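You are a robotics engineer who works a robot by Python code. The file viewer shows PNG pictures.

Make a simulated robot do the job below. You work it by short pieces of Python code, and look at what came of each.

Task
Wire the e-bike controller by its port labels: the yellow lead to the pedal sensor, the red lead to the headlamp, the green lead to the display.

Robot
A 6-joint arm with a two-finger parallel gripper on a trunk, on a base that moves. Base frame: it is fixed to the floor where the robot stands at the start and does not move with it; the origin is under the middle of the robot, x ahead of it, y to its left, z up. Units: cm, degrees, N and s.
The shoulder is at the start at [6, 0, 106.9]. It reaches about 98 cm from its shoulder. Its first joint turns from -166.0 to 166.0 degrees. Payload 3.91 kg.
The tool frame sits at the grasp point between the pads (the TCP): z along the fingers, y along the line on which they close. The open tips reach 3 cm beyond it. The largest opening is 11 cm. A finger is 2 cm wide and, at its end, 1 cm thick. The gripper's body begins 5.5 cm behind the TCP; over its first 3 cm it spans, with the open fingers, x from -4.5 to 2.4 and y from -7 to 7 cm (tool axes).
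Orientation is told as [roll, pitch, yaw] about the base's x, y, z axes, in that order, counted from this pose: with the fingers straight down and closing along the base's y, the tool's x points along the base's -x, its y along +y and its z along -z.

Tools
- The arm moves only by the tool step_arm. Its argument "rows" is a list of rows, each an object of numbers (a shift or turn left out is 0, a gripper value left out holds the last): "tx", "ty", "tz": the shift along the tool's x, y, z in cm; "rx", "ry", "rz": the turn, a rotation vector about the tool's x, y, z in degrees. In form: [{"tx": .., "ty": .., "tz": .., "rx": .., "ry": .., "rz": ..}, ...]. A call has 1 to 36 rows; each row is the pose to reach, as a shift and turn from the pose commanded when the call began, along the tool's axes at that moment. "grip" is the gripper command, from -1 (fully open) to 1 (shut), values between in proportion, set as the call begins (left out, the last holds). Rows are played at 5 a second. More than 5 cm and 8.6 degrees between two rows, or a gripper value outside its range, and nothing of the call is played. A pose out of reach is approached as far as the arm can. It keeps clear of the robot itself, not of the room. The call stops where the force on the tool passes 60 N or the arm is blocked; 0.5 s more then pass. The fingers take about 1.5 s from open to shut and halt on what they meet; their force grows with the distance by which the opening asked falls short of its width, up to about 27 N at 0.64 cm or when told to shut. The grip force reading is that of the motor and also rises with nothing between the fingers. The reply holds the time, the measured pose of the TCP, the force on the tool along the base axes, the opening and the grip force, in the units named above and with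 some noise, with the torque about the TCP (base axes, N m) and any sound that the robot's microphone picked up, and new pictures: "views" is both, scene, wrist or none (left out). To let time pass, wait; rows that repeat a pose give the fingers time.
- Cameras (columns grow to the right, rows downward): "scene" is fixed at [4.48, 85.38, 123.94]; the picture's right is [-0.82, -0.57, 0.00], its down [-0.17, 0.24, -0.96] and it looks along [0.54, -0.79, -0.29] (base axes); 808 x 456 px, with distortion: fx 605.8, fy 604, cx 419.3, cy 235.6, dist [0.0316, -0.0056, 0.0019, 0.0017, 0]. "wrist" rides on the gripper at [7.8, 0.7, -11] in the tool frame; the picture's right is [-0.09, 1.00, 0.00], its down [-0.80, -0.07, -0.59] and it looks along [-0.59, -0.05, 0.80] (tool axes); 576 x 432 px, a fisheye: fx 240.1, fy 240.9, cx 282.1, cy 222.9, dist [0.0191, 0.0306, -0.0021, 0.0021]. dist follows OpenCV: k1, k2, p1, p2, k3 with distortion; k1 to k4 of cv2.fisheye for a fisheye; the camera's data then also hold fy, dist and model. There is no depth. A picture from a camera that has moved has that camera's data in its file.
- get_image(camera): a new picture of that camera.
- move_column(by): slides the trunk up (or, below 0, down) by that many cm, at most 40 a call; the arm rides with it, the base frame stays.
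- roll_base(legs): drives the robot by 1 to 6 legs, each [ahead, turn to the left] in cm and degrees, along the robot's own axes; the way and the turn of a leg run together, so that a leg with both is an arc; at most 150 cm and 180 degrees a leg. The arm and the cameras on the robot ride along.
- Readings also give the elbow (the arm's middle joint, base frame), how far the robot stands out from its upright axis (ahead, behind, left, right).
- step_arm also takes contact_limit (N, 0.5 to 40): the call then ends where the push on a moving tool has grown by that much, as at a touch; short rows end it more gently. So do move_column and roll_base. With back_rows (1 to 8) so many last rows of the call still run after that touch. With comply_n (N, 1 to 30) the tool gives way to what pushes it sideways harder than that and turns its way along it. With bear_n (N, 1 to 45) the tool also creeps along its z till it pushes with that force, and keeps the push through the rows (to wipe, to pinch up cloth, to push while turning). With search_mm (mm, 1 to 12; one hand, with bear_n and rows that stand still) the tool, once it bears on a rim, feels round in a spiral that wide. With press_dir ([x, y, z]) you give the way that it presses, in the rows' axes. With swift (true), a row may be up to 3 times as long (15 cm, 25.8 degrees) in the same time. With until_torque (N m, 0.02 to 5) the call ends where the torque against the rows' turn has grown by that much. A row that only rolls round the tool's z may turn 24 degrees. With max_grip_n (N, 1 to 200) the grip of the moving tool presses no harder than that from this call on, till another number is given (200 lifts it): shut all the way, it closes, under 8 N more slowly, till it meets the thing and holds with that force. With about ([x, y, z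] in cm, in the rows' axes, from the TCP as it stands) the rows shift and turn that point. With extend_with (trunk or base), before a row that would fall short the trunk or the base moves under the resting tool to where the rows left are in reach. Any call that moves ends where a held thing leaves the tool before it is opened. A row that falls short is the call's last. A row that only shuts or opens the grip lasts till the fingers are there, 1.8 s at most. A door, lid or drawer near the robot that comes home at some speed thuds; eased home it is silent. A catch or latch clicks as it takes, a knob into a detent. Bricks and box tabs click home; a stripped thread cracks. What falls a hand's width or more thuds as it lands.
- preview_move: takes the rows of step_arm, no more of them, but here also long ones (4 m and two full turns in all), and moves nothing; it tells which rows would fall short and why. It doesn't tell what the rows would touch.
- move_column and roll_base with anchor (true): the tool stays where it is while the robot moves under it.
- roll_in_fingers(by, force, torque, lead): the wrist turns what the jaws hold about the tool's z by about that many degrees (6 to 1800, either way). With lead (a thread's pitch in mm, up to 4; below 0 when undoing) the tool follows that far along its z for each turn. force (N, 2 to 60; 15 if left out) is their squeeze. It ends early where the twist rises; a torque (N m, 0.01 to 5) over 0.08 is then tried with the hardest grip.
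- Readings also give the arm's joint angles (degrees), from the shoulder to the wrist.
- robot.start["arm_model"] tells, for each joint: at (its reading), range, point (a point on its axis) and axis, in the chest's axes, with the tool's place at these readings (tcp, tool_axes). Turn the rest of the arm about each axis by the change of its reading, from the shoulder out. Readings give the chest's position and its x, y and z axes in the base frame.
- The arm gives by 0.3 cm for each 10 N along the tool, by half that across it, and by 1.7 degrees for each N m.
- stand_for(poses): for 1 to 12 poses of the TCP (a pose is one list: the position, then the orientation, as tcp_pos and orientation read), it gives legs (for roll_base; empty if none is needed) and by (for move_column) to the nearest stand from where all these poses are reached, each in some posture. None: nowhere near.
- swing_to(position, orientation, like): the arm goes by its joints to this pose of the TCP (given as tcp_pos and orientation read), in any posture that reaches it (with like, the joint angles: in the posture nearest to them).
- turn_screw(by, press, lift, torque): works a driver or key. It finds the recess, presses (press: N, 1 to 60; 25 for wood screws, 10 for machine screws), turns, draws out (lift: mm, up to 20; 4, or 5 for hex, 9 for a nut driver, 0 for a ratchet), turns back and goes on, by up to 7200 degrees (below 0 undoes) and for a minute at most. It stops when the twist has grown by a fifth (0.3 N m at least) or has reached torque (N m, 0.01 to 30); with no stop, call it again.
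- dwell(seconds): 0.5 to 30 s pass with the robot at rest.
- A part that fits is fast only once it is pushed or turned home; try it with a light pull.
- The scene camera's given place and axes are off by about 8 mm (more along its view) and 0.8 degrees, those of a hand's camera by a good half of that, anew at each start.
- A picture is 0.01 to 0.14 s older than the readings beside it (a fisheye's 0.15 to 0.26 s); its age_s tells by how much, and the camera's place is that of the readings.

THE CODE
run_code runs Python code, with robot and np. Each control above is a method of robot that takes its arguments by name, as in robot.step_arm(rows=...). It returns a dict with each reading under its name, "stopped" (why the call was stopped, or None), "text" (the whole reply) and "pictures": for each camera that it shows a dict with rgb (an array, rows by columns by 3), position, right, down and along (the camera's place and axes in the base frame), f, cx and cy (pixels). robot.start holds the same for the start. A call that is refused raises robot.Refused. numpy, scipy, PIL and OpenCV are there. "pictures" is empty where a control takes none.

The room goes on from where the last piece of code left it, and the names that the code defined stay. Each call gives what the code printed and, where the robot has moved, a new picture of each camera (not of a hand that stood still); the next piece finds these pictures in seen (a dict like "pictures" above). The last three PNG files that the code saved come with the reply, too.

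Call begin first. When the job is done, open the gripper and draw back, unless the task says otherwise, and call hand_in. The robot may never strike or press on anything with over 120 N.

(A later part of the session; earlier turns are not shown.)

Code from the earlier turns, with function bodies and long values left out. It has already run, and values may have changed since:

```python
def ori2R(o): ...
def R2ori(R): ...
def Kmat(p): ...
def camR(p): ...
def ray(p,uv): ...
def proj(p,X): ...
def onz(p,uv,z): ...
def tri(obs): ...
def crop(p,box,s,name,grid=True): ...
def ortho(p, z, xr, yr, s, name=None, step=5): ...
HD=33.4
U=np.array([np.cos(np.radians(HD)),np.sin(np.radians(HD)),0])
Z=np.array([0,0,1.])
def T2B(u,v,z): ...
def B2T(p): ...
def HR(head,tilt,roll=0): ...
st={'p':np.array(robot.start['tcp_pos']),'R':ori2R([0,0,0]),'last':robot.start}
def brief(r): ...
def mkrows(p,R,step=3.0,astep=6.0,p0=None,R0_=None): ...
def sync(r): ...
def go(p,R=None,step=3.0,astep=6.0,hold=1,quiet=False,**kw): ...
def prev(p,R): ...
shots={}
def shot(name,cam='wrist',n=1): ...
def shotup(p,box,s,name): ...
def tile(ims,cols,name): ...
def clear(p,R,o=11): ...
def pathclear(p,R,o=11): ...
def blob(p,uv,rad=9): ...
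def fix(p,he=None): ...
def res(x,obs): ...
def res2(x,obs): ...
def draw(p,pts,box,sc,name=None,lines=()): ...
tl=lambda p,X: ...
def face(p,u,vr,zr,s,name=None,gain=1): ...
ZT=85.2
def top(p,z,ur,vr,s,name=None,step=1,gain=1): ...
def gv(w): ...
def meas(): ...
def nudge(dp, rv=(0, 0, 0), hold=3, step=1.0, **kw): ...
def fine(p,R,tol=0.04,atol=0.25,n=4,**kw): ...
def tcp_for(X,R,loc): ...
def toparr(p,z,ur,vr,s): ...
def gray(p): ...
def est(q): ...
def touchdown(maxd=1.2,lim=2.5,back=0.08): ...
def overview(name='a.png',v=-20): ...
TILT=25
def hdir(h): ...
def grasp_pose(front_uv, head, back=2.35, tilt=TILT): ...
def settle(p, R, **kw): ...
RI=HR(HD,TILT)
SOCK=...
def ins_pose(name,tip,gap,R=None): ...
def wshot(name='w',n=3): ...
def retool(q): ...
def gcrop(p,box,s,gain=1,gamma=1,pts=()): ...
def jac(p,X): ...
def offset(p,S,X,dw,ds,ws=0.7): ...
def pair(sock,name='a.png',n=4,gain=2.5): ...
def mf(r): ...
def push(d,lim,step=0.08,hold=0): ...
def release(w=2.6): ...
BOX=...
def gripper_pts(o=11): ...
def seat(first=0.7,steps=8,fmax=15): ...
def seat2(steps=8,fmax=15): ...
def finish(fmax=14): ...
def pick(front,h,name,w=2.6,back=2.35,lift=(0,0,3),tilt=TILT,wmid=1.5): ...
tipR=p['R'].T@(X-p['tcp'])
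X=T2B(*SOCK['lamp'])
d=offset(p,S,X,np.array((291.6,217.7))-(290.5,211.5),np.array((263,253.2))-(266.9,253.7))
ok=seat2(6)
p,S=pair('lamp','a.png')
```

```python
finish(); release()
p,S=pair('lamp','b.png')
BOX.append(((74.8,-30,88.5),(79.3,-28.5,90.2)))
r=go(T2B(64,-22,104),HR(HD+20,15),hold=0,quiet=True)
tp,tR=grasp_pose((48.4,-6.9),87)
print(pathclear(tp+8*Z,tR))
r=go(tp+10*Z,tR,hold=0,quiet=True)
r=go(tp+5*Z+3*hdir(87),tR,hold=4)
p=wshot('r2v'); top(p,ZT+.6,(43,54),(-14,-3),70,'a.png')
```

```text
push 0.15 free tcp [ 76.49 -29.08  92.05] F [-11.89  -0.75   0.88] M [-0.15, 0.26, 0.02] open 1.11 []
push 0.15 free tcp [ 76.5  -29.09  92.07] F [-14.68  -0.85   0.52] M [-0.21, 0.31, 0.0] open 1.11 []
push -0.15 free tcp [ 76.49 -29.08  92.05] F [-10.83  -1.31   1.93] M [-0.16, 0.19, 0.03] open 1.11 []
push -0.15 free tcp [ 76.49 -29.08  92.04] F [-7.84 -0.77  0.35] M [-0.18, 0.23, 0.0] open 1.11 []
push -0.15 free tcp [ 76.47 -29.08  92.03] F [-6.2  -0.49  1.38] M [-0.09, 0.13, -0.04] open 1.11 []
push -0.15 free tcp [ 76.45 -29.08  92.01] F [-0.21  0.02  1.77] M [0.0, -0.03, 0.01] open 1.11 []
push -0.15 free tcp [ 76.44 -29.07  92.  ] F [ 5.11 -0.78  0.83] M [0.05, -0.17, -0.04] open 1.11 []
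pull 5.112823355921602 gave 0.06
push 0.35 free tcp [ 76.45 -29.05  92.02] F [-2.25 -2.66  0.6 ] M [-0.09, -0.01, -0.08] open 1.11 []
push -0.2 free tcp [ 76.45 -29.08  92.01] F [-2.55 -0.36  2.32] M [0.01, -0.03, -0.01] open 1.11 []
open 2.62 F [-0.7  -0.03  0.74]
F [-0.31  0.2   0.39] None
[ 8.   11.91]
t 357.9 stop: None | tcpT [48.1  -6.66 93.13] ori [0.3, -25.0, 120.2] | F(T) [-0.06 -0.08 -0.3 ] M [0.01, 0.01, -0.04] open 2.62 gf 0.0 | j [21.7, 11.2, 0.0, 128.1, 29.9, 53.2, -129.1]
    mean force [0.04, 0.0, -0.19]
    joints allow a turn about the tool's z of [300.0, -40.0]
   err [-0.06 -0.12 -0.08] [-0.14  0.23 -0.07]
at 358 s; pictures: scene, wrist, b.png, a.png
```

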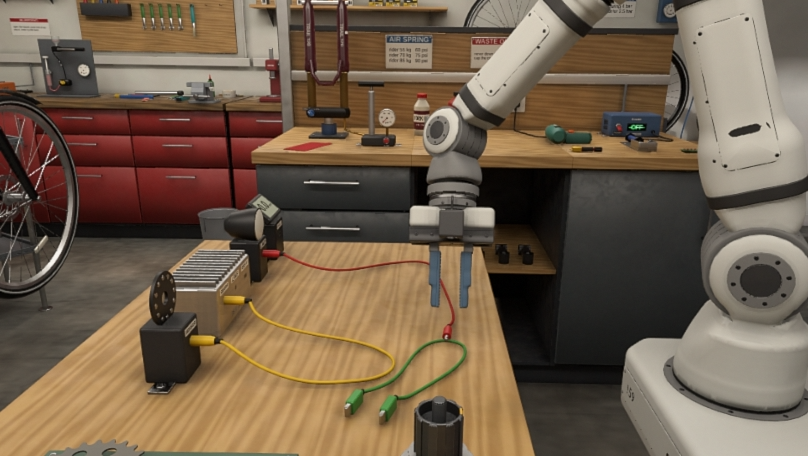

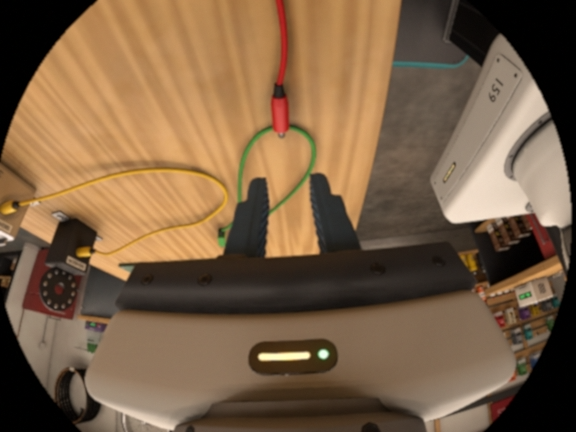

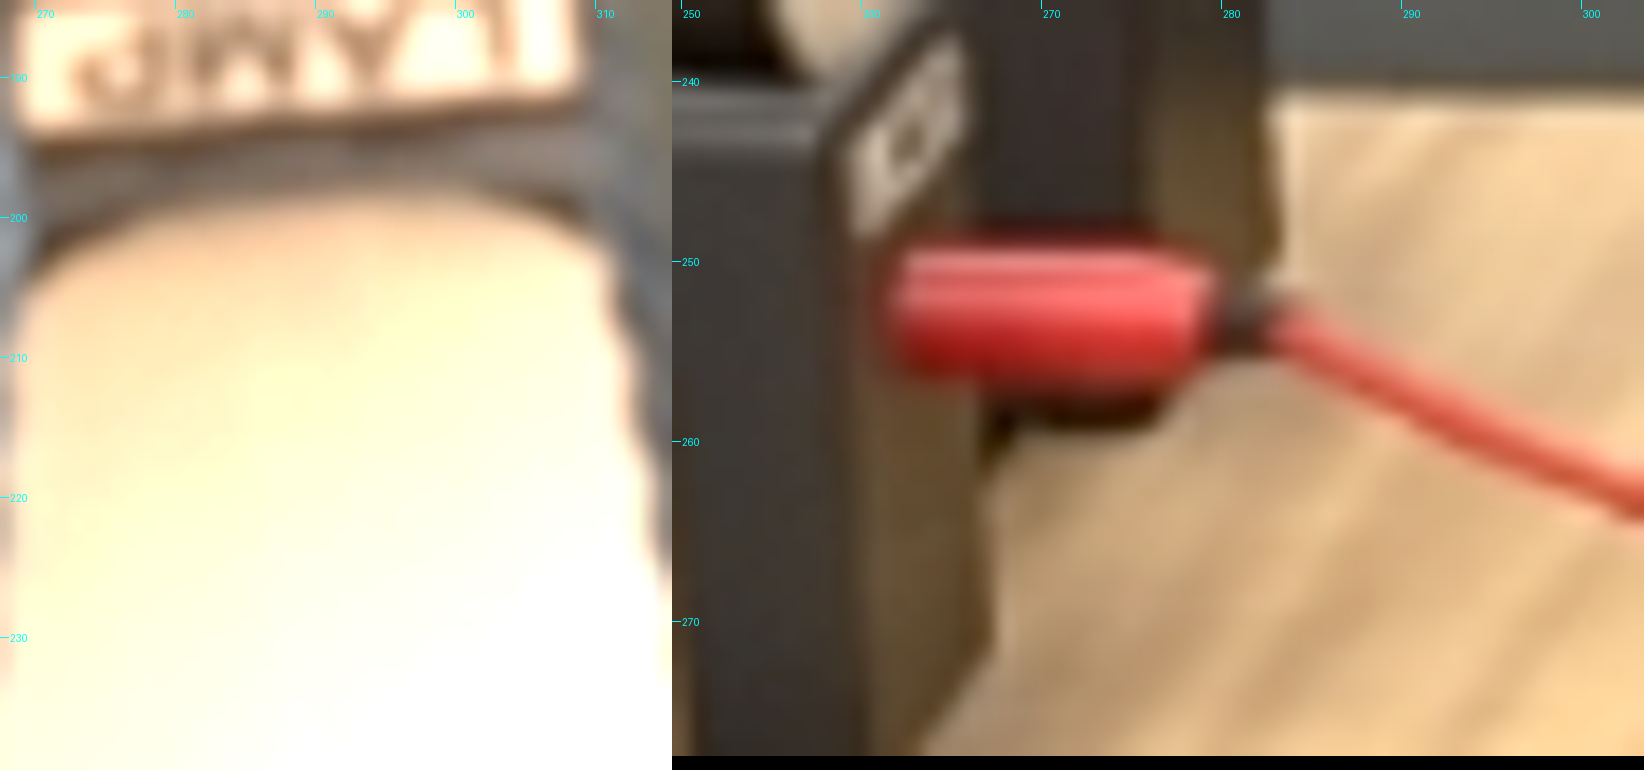

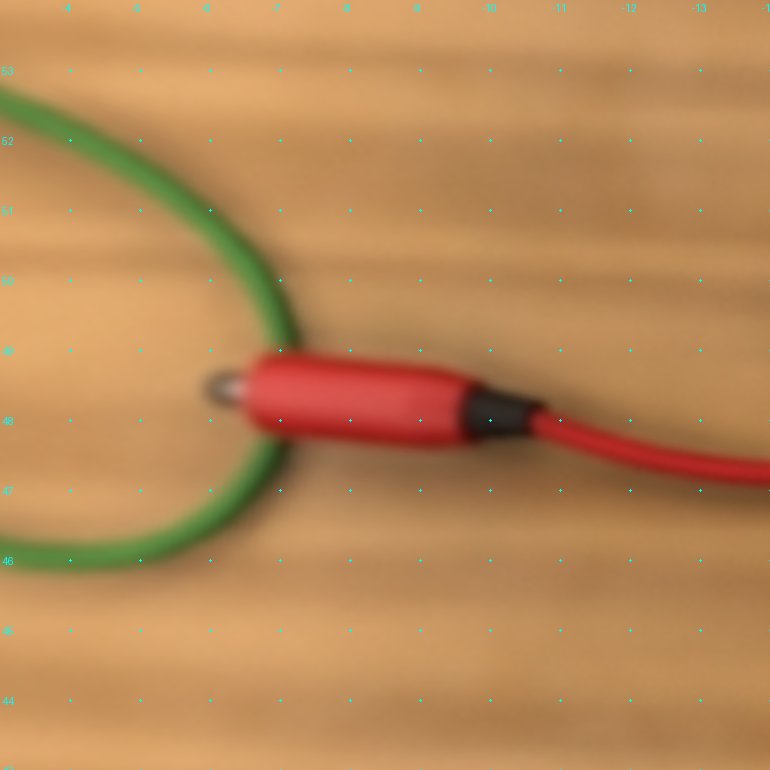

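```python
pick((48.4,-6.95),84.4,'rb',back=2.2,lift=(0,-1,3))
```

```text
clear (0.0, 19.8)
t 363.2 stop: stopped in row 8: the force on the tool changed by as much as was asked; the commanded pose now lies on the row's line, as far along as the tool got | tcpT [48.19 -9.55 88.16] ori [0.2, -25.0, 117.8] | F(T) [-0.53 -0.25  0.2 ] M [0.03, -0.04, 0.01] open 2.62 gf 0.3 | j [25.8, 17.9, 0.0, 129.3, 32.9, 46.9, -135.7]
    joints allow a turn about the tool's z of [300.0, -30.0]
    stopped in row 8 the force on the tool changed by as much as was asked; the commanded pose now lies on the row's line, as far along as the tool got
   err [ 0.29 -0.14  0.55] [-0.08  0.16  0.08]
touchdown z 88.06 F [-0.34 -0.21  0.46]
t 367.0 stop: None | tcpT [47.91 -9.53 88.05] ori [0.3, -25.2, 117.8] | F(T) [ 0.47 -0.55  0.1 ] M [-0.01, 0.01, 0.0] open 1.12 gf 27.0 | j [25.8, 17.9, 0.0, 129.5, 33.0, 46.9, -135.8]
    mean force [0.36, 0.02, 0.89]
    joints allow a turn about the tool's z of [300.0, -30.0]
   err [ 0.01 -0.11 -0.19] [0.05 0.33 0.13]
1.12 [0.05 0.04 0.13]
at 369 s; pictures: scene, wrist, a.png
```

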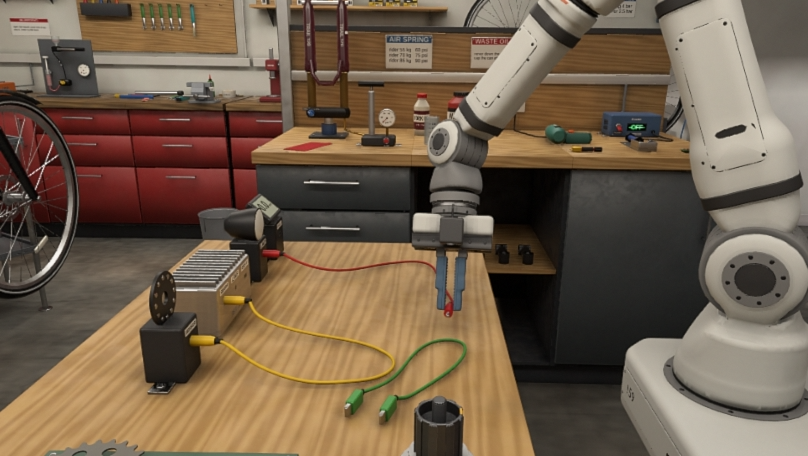

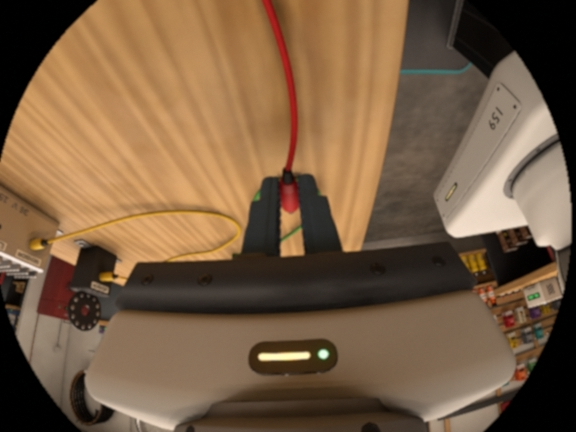

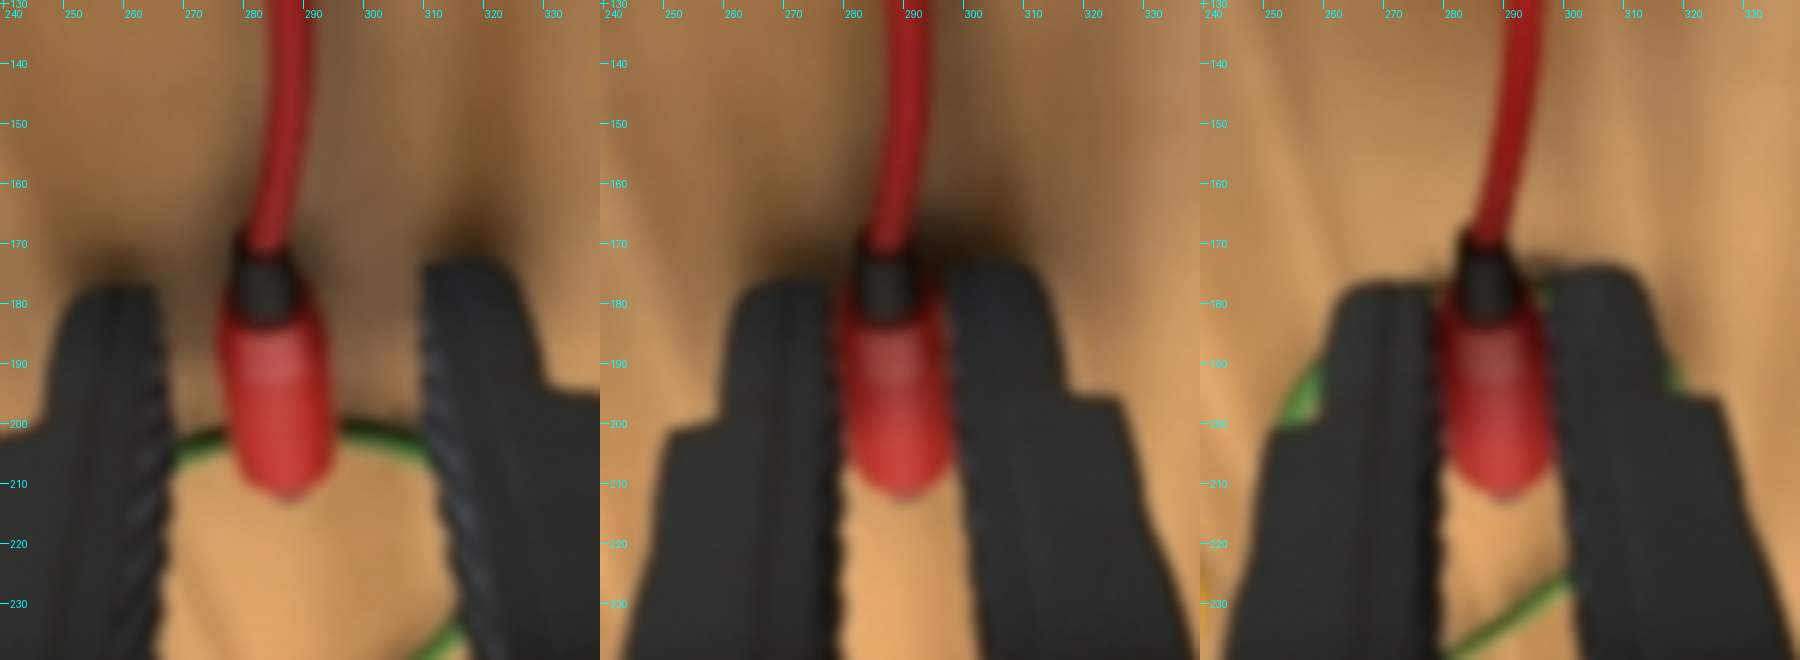

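```python
ims=[]
for (u,v,z,h) in ((55,-12,94.5,55),(64,-14,94.5,22)):
    r=go(T2B(u,v,z),HR(HD+h,TILT),hold=0,step=0.8,astep=4,quiet=True)
    S=shot('S','scene'); ims.append(crop(S,(220,200,500,370),2,None))
tp=ins_pose('cL',tipR,3.0)+T2B(0,0.1,0.12); print(pathclear(tp,RI,1.2))
r=go(tp,RI,hold=3,step=0.8,astep=4)
tile(ims,3,'b.png')
r=nudge(2.0*U,hold=4,step=0.5,contact_limit=3); brief(r)
p,S=pair('cL','a.png',gain=1.4)
```

```text
[3.82 2.39]
t 376.7 stop: None | tcpT [ 72.84 -13.64  91.9 ] ori [-0.1, -25.0, 33.1] | F(T) [-0.06  0.28 -0.5 ] M [0.02, -0.03, 0.0] open 1.12 gf 26.8 | j [13.5, 29.5, 0.0, 101.4, 12.8, 25.2, -23.5]
    mean force [-0.22, 0.3, -0.09]
    joints allow a turn about the tool's z of [190.0, -150.0]
   err [ 0.22 -0.21 -0.12] [-0.08 -0.05 -0.34]
t 378.6 stop: None | tcpT [ 74.62 -13.57  92.1 ] ori [-0.1, -25.0, 33.1] | F(T) [-0.86 -0.39  0.  ] M [-0.01, 0.0, -0.05] open 1.12 gf 26.3 | j [13.0, 31.6, 0.0, 97.3, 11.6, 26.9, -21.8]
    mean force [0.35, 0.01, -0.28]
    joints allow a turn about the tool's z of [190.0, -150.0]
at 379 s; pictures: scene, wrist, b.png, a.png
```

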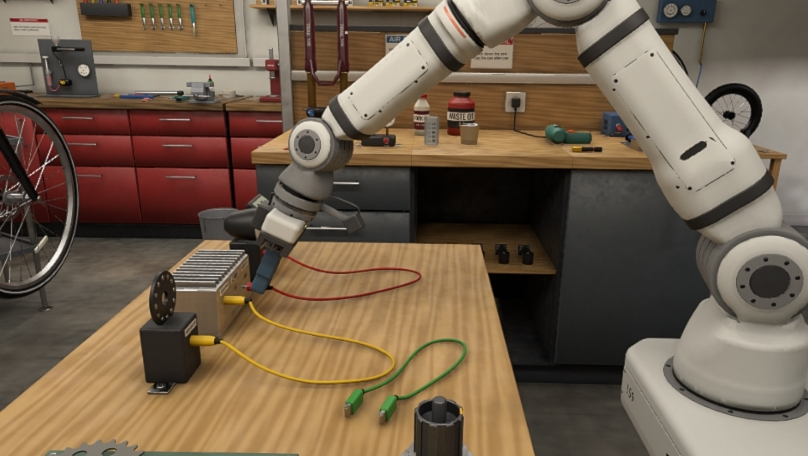

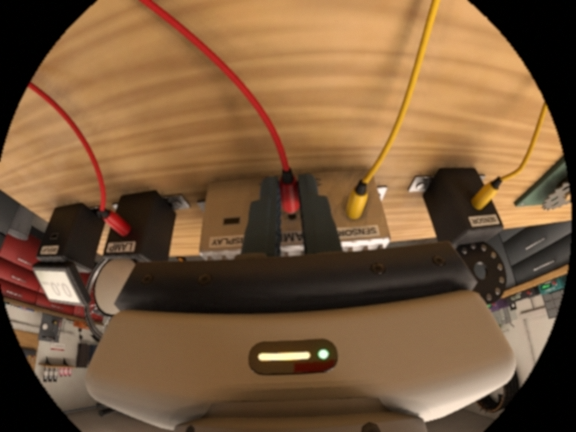

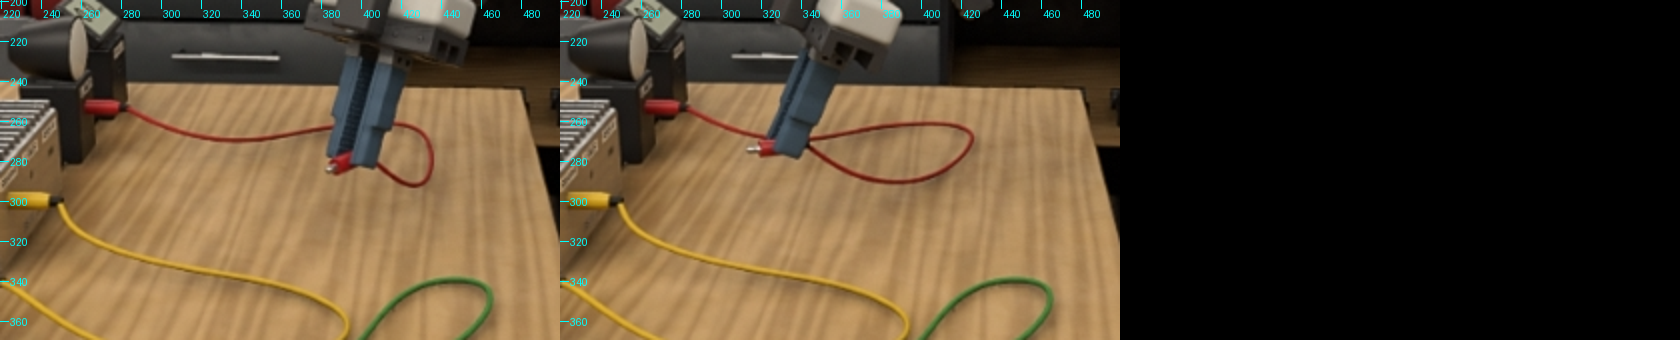

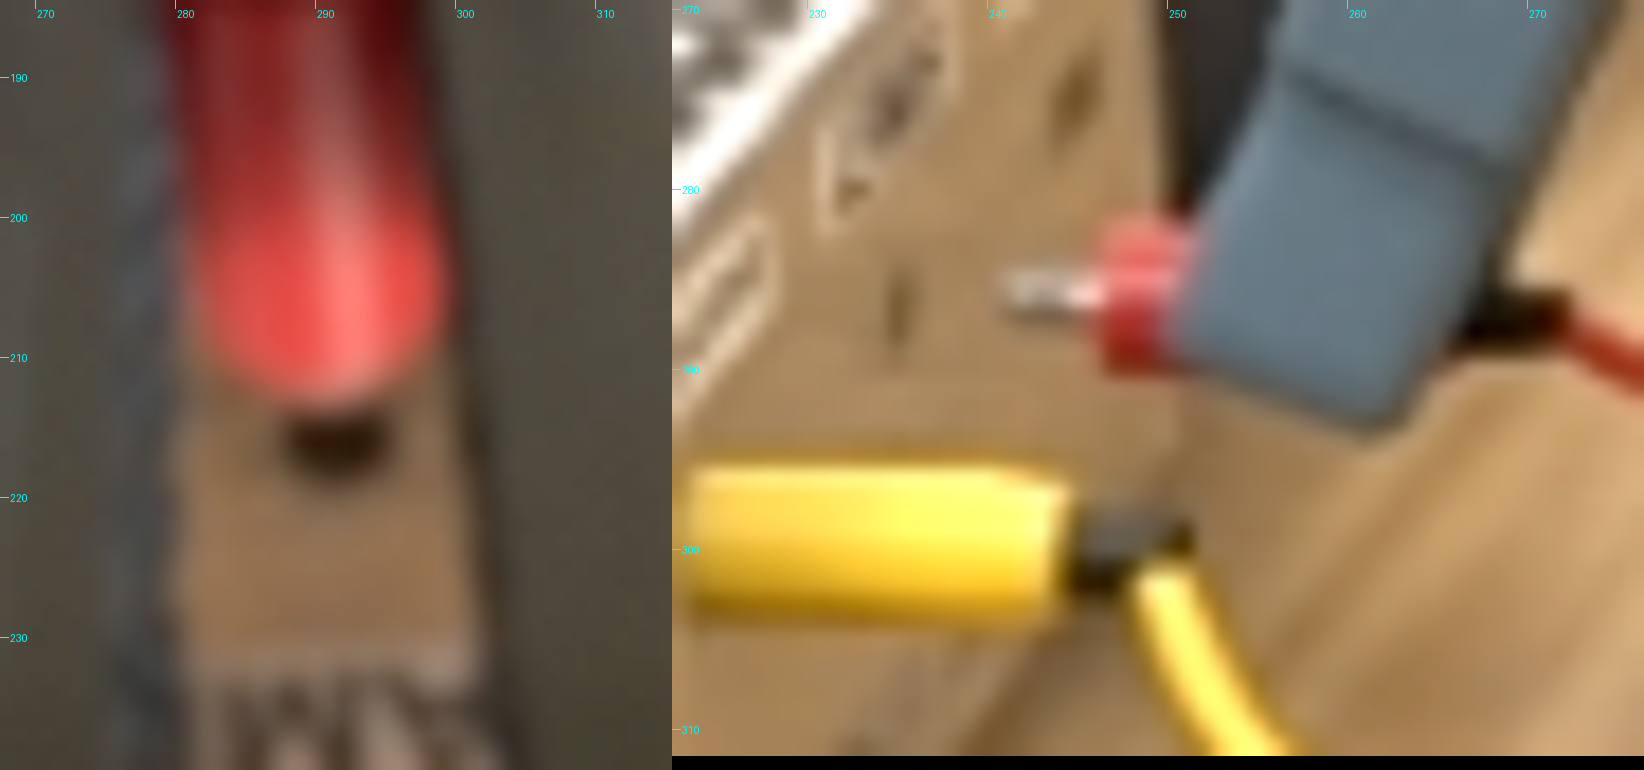

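```python
X=T2B(*SOCK['cL'])
d=offset(p,S,X,np.array((291.4,215.8))-(290.5,211.6),np.array((235.1,286.6))-(240.9,285.8))
def rot_about(tip,R2,dp=np.zeros(3)):
    T=st['p']+st['R']@tip+dp
    return go(T-R2@tip,R2,hold=4,step=0.25,astep=1,quiet=True)
r=rot_about(tipR,HR(HD+0.3,23),T2B(d[0]-0.4,d[1],d[2]))
p,S=pair('cL','a.png',gain=1.4)
```

```text
socket - tip (u,v,z) [ 0.86  0.03 -0.11] res [ 0.   -0.01 -0.02 -0.03]
at 380 s; pictures: scene, wrist, a.png
```

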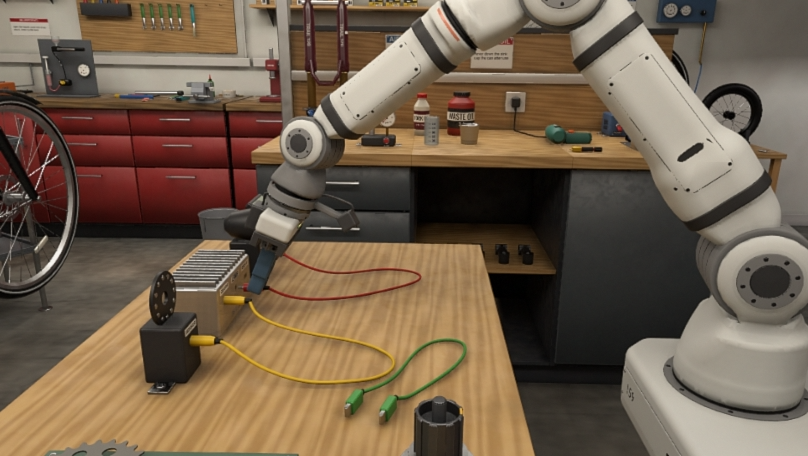

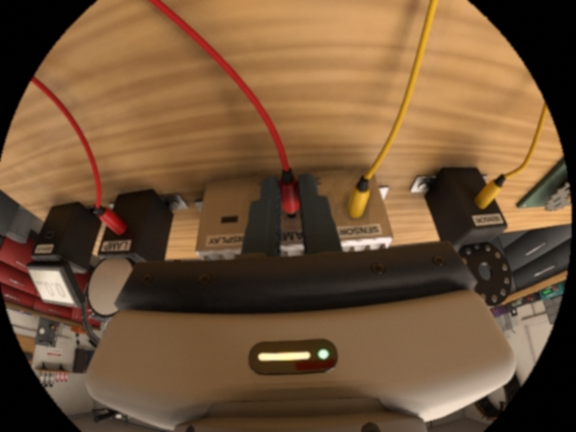

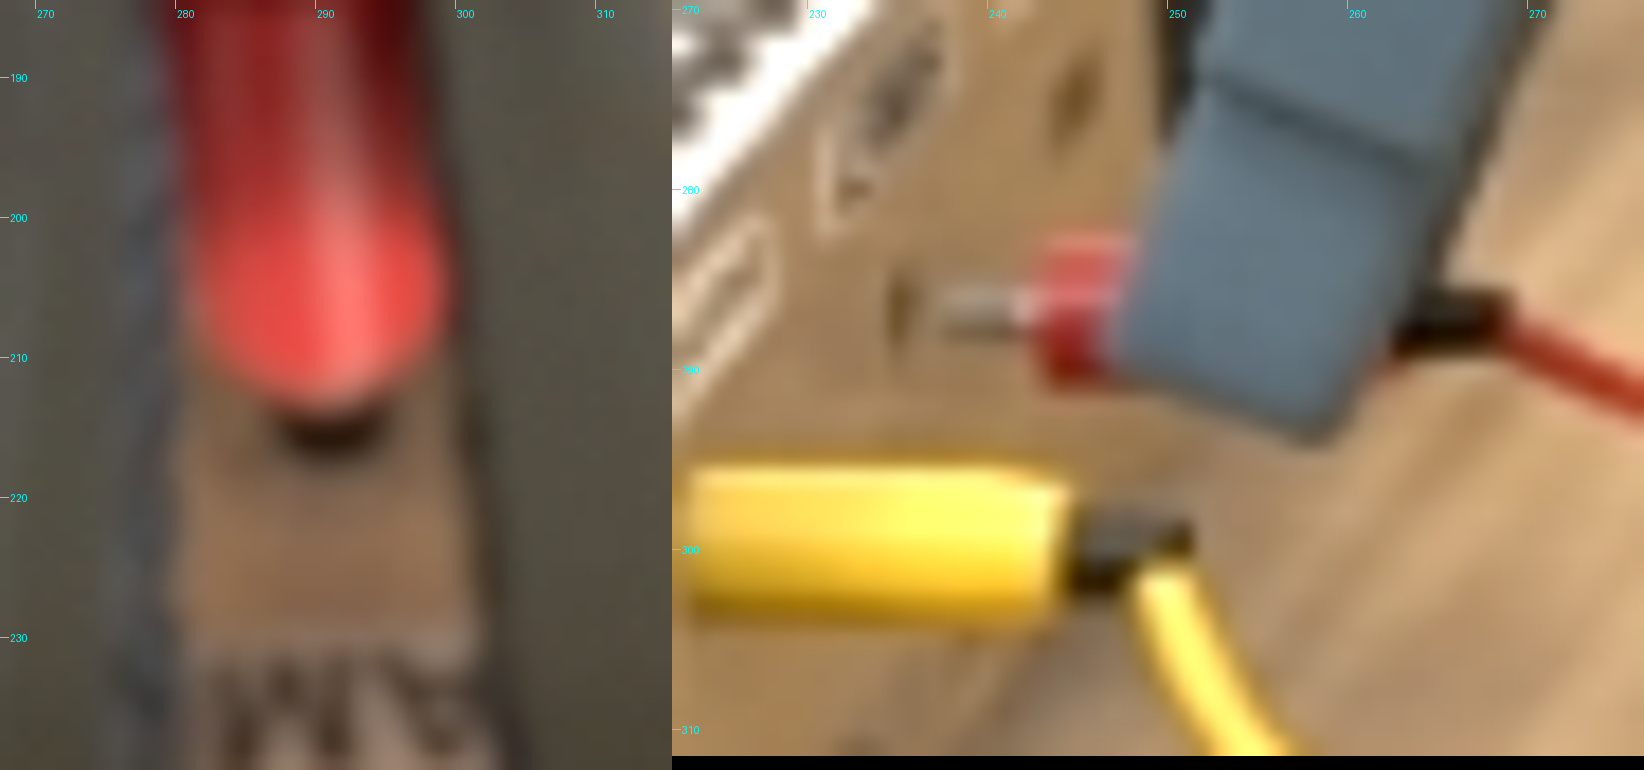

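```python
r=nudge(T2B(0,0.02,0.02),hold=1)
r=push(0.7,5)
p,S=pair('cL','b.png',gain=1.4)
if not r['stopped']:
    ok=seat2(5); print(ok)
    p,S=pair('cL','a.png',gain=1.4)
```

```text
push 0.7 free tcp [ 75.8  -13.5   92.08] F [-3.22 -2.63  2.28] M [-0.06, -0.03, -0.12] open 1.12 []
push 0.25 free tcp [ 75.85 -13.41  92.14] F [-5.57 -3.4   1.34] M [-0.13, 0.03, -0.13] open 1.12 []
push 0.25 free tcp [ 76.15 -13.47  92.08] F [-8.54 -0.73  0.98] M [-0.1, 0.16, -0.04] open 1.12 []
push 0.25 free tcp [ 76.43 -13.59  92.19] F [-9.01 -0.69  2.61] M [-0.09, 0.05, -0.06] open 1.12 [('heard', 'snap')]
True
at 388 s; pictures: scene, wrist, b.png, a.png
```

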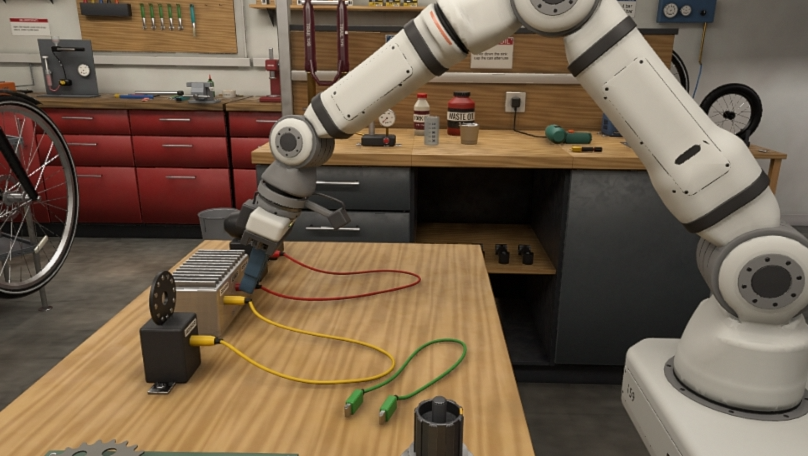

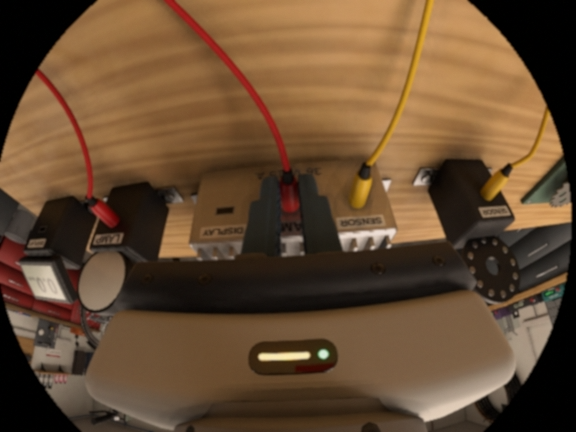

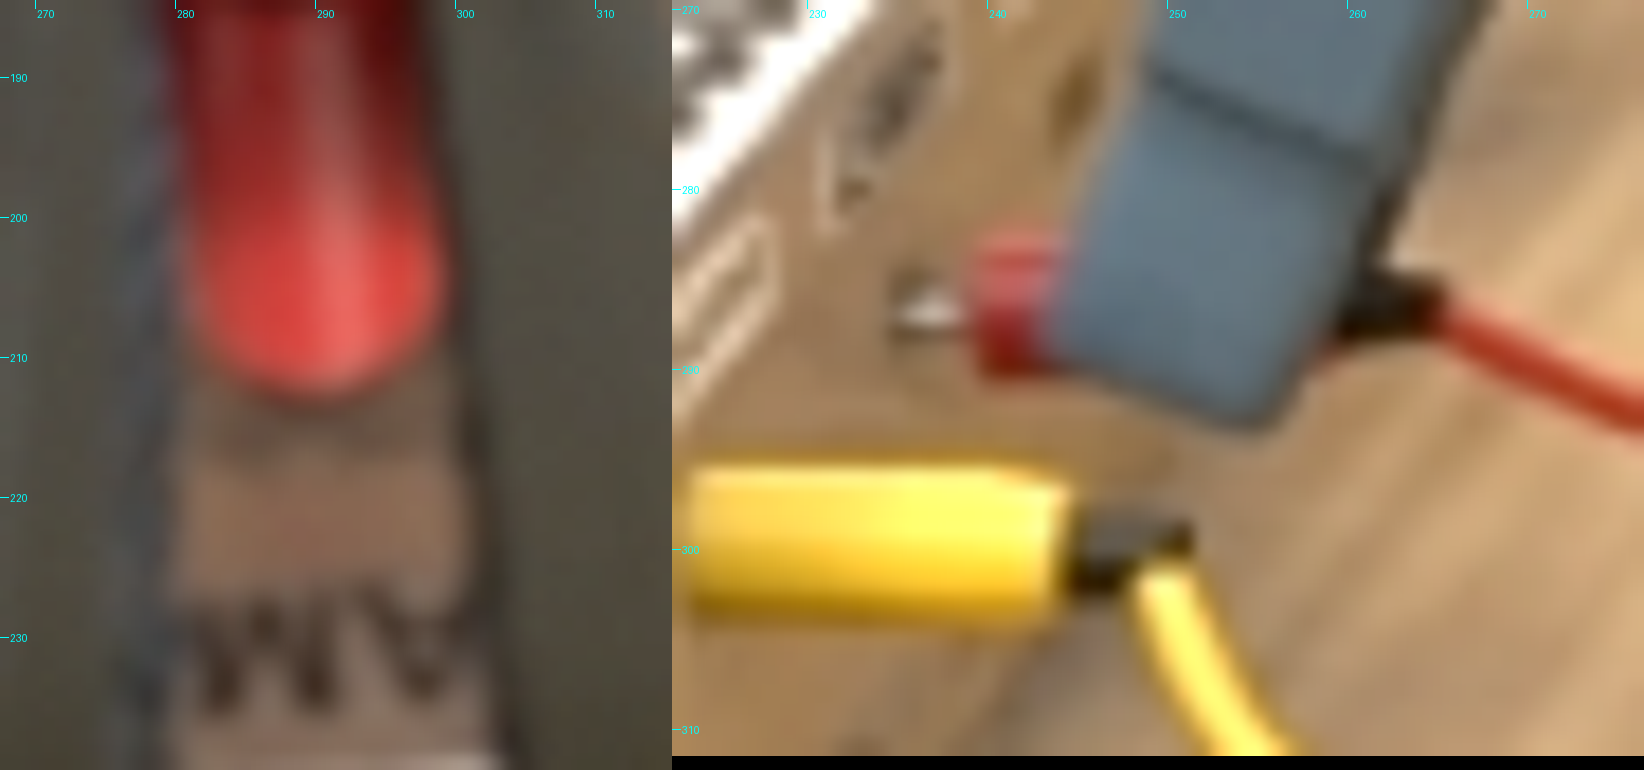

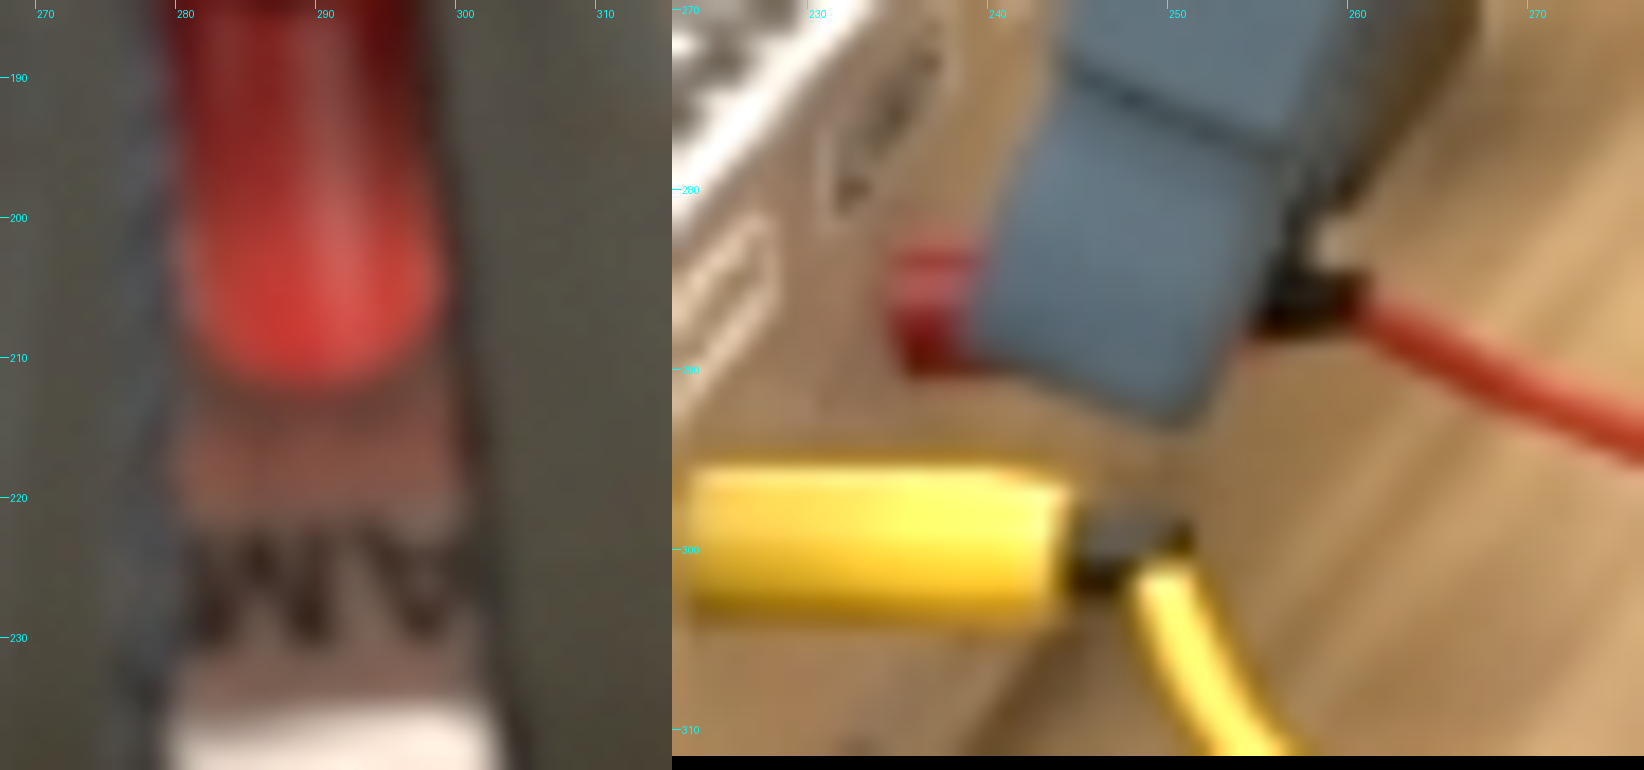

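```python
finish(); release()
BOX.append(((74.8,-14.6,88.5),(79.3,-13,90.2)))
r=go(T2B(72,-19,97),HR(HD,35),hold=0,grip=gv(4),quiet=True)
tp,tR=T2B(75.5,-18.4,95.3),HR(HD,50); print(pathclear(tp,tR,4)); prev(tp,tR)
```

```text
push 0.15 free tcp [ 76.57 -13.42  92.14] F [-8.74 -1.56  2.53] M [-0.08, 0.09, -0.01] open 1.12 []
push 0.15 free tcp [ 76.58 -13.42  92.15] F [-10.32  -1.66   2.95] M [-0.12, 0.12, -0.04] open 1.12 []
push 0.15 free tcp [ 76.59 -13.42  92.16] F [-14.69  -1.46   2.53] M [-0.17, 0.2, -0.07] open 1.12 []
push -0.15 free tcp [ 76.58 -13.42  92.14] F [-9.97 -1.45  2.85] M [-0.15, 0.08, -0.05] open 1.12 []
push -0.15 free tcp [ 76.58 -13.42  92.13] F [-7.66 -1.23  2.73] M [-0.06, 0.06, -0.05] open 1.12 []
push -0.15 free tcp [ 76.56 -13.42  92.11] F [-2.9  -1.07  2.93] M [-0.02, -0.05, 0.0] open 1.12 []
push -0.15 free tcp [ 76.54 -13.63  92.04] F [ 2.32 -0.7   3.11] M [0.07, -0.15, -0.04] open 1.12 []
pull 2.31667875342975 gave 0.06
push 0.35 free tcp [ 76.57 -13.62  92.07] F [-7.52 -2.78  3.46] M [-0.1, 0.02, -0.1] open 1.12 []
push -0.2 free tcp [ 76.56 -13.64  92.06] F [-5.22 -0.98  3.03] M [-0.08, 0.02, -0.02] open 1.12 []
open 2.59 F [-0.28  0.11  0.23]
F [-0.45 -0.11  0.21] None
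[7.5  1.35]
every row is in reach
at 405 s; pictures: scene, wrist
```

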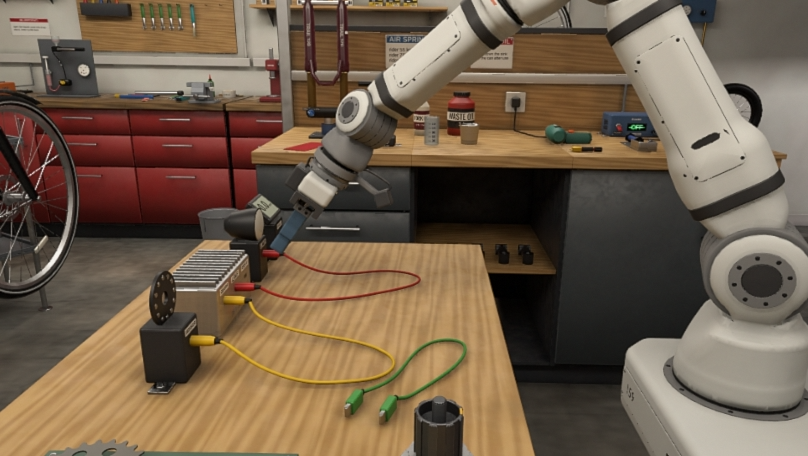

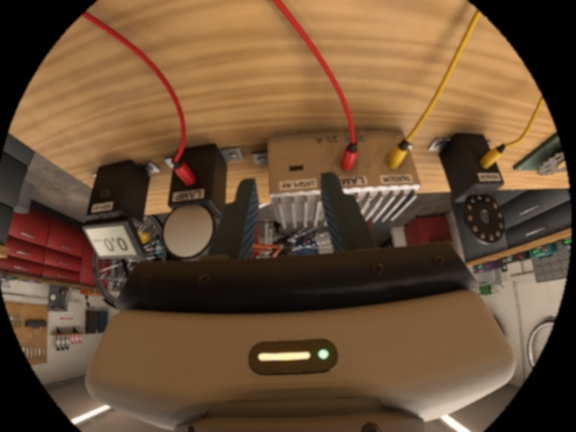

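```python
i1=face(fix(shots['ctl1']),79.3,(-20.2,-17.2),(88.5,90.7),200,gain=4); i2=face(fix(shots['disp1']),79.3,(-42.5,-39.5),(88.5,90.7),200,gain=6)
tile([i1,i2],2,'c.png')
r=go(T2B(64,0,102),HR(HD,25),hold=0,grip=-1,quiet=True)
r=go(T2B(60,12,92),HR(HD,30),hold=4); print(clear(st['p'],st['R']))
p=wshot('gs',n=5); crop(p,(220,40,360,180),7,'b.png')
r=go(T2B(60,12,98),HR(HD+30,25),hold=0,grip=gv(4),quiet=True)
tp,tR=grasp_pose((57.5,13),74)
r=go(tp+4.5*Z+4*hdir(74),tR,hold=4); print(clear(st['p'],st['R']))
p=wshot('gv',n=5); top(p,ZT+.8,(52,63),(5,16),70,'a.png')
```

```text
t 409.4 stop: None | tcpT [60.17 11.65 92.02] ori [0.2, -29.9, 33.2] | F(T) [-0.44 -0.67 -0.1 ] M [-0.01, 0.0, 0.02] open 10.98 gf 0.1 | j [-18.6, 15.2, 0.0, 126.6, -44.4, 13.2, 60.3]
    mean force [-0.23, 0.67, 0.16]
    joints allow a turn about the tool's z of [110.0, -230.0]
   err [ 0.17 -0.35  0.02] [ 0.09  0.18 -0.1 ]
(3.83, 6.77)
t 413.5 stop: None | tcpT [57.67 14.29 92.76] ori [-0.2, -24.8, 107.2] | F(T) [-0.86 -0.39  0.4 ] M [-0.01, 0.01, 0.0] open 4.02 gf 0.1 | j [-9.5, 17.8, 0.0, 119.3, 38.0, 37.6, -93.5]
    mean force [0.32, -0.09, -0.04]
    joints allow a turn about the tool's z of [260.0, -80.0]
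   err [ 0.05 -0.08  0.05] [-0.14 -0.23 -0.28]
(4.5, 7.88)
at 414 s; pictures: scene, wrist, c.png, b.png, a.png
```

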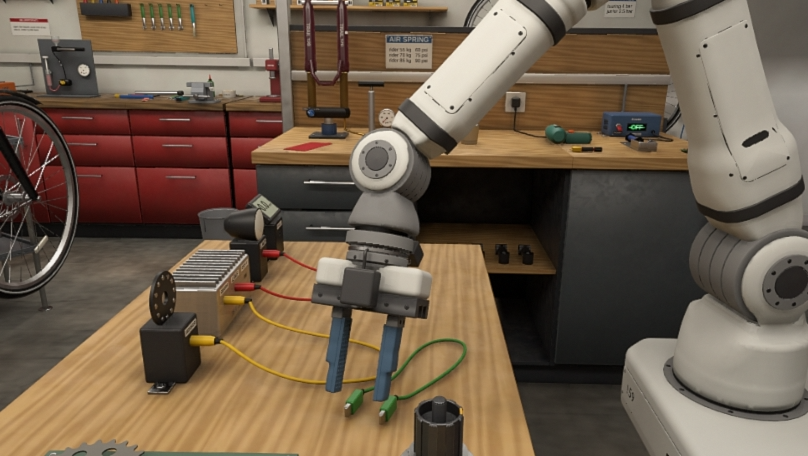

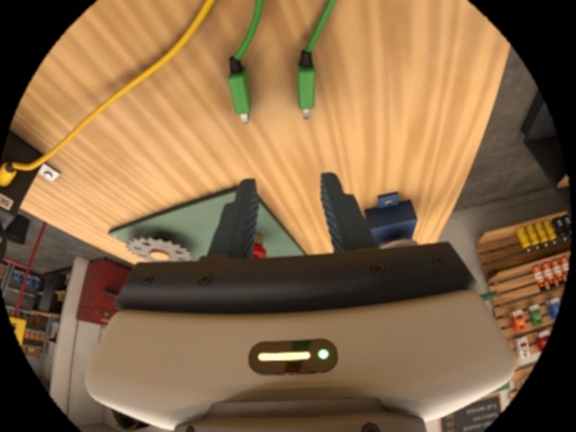

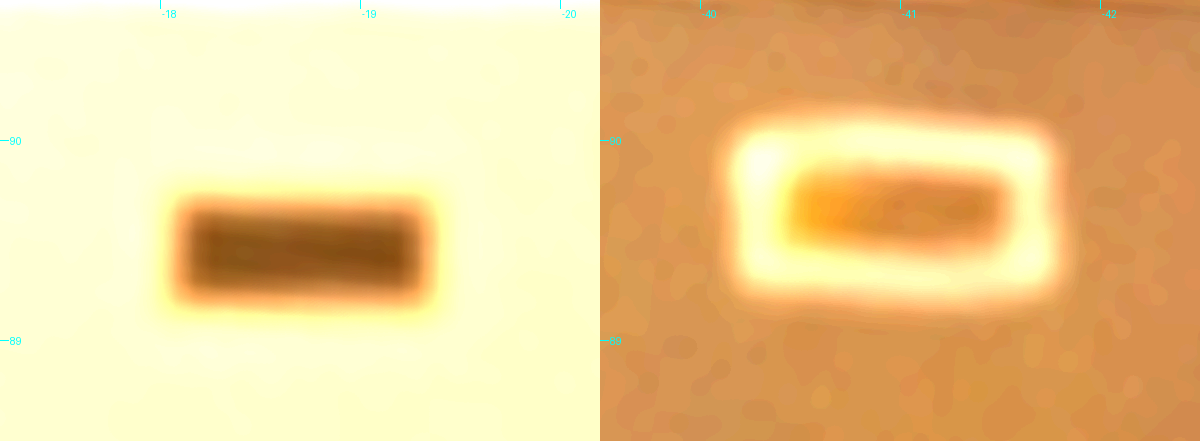

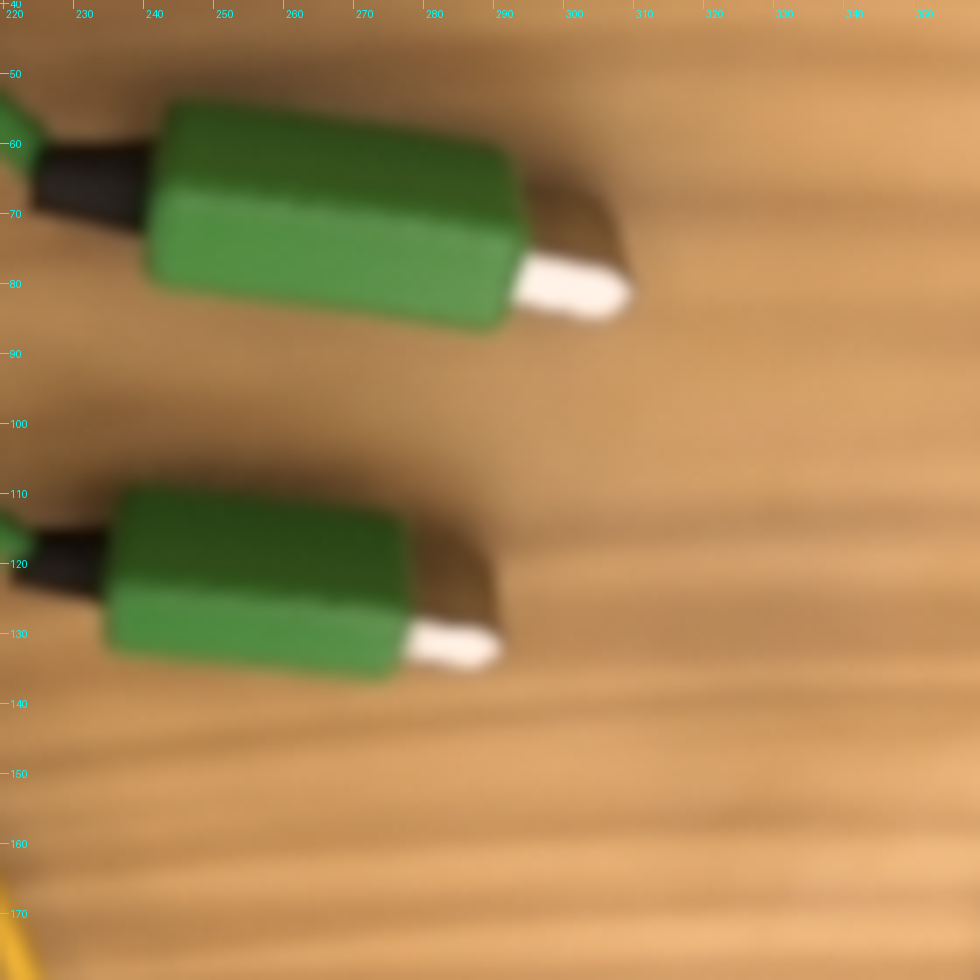

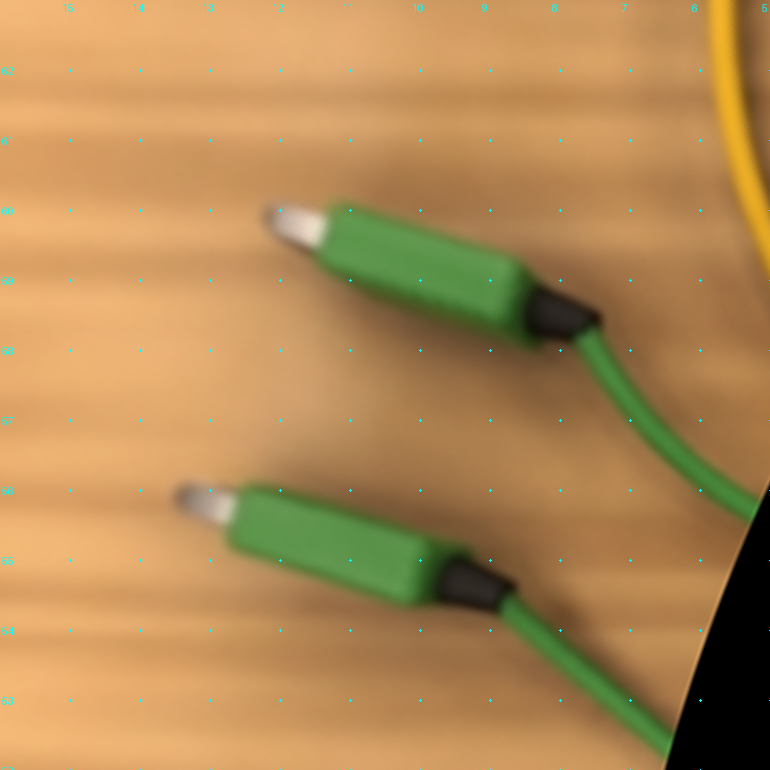

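```python
ps=retool(shots['gs']); pv=retool(shots['gv'])
tile([top(ps,ZT+1.6,(53,62),(6,15),70),top(pv,ZT+1.6,(53,62),(6,15),70),top(ps,ZT,(53,62),(6,15),70),top(pv,ZT,(53,62),(6,15),70)],2,'a.png')
```

```text
at 414 s; pictures: a.png
```

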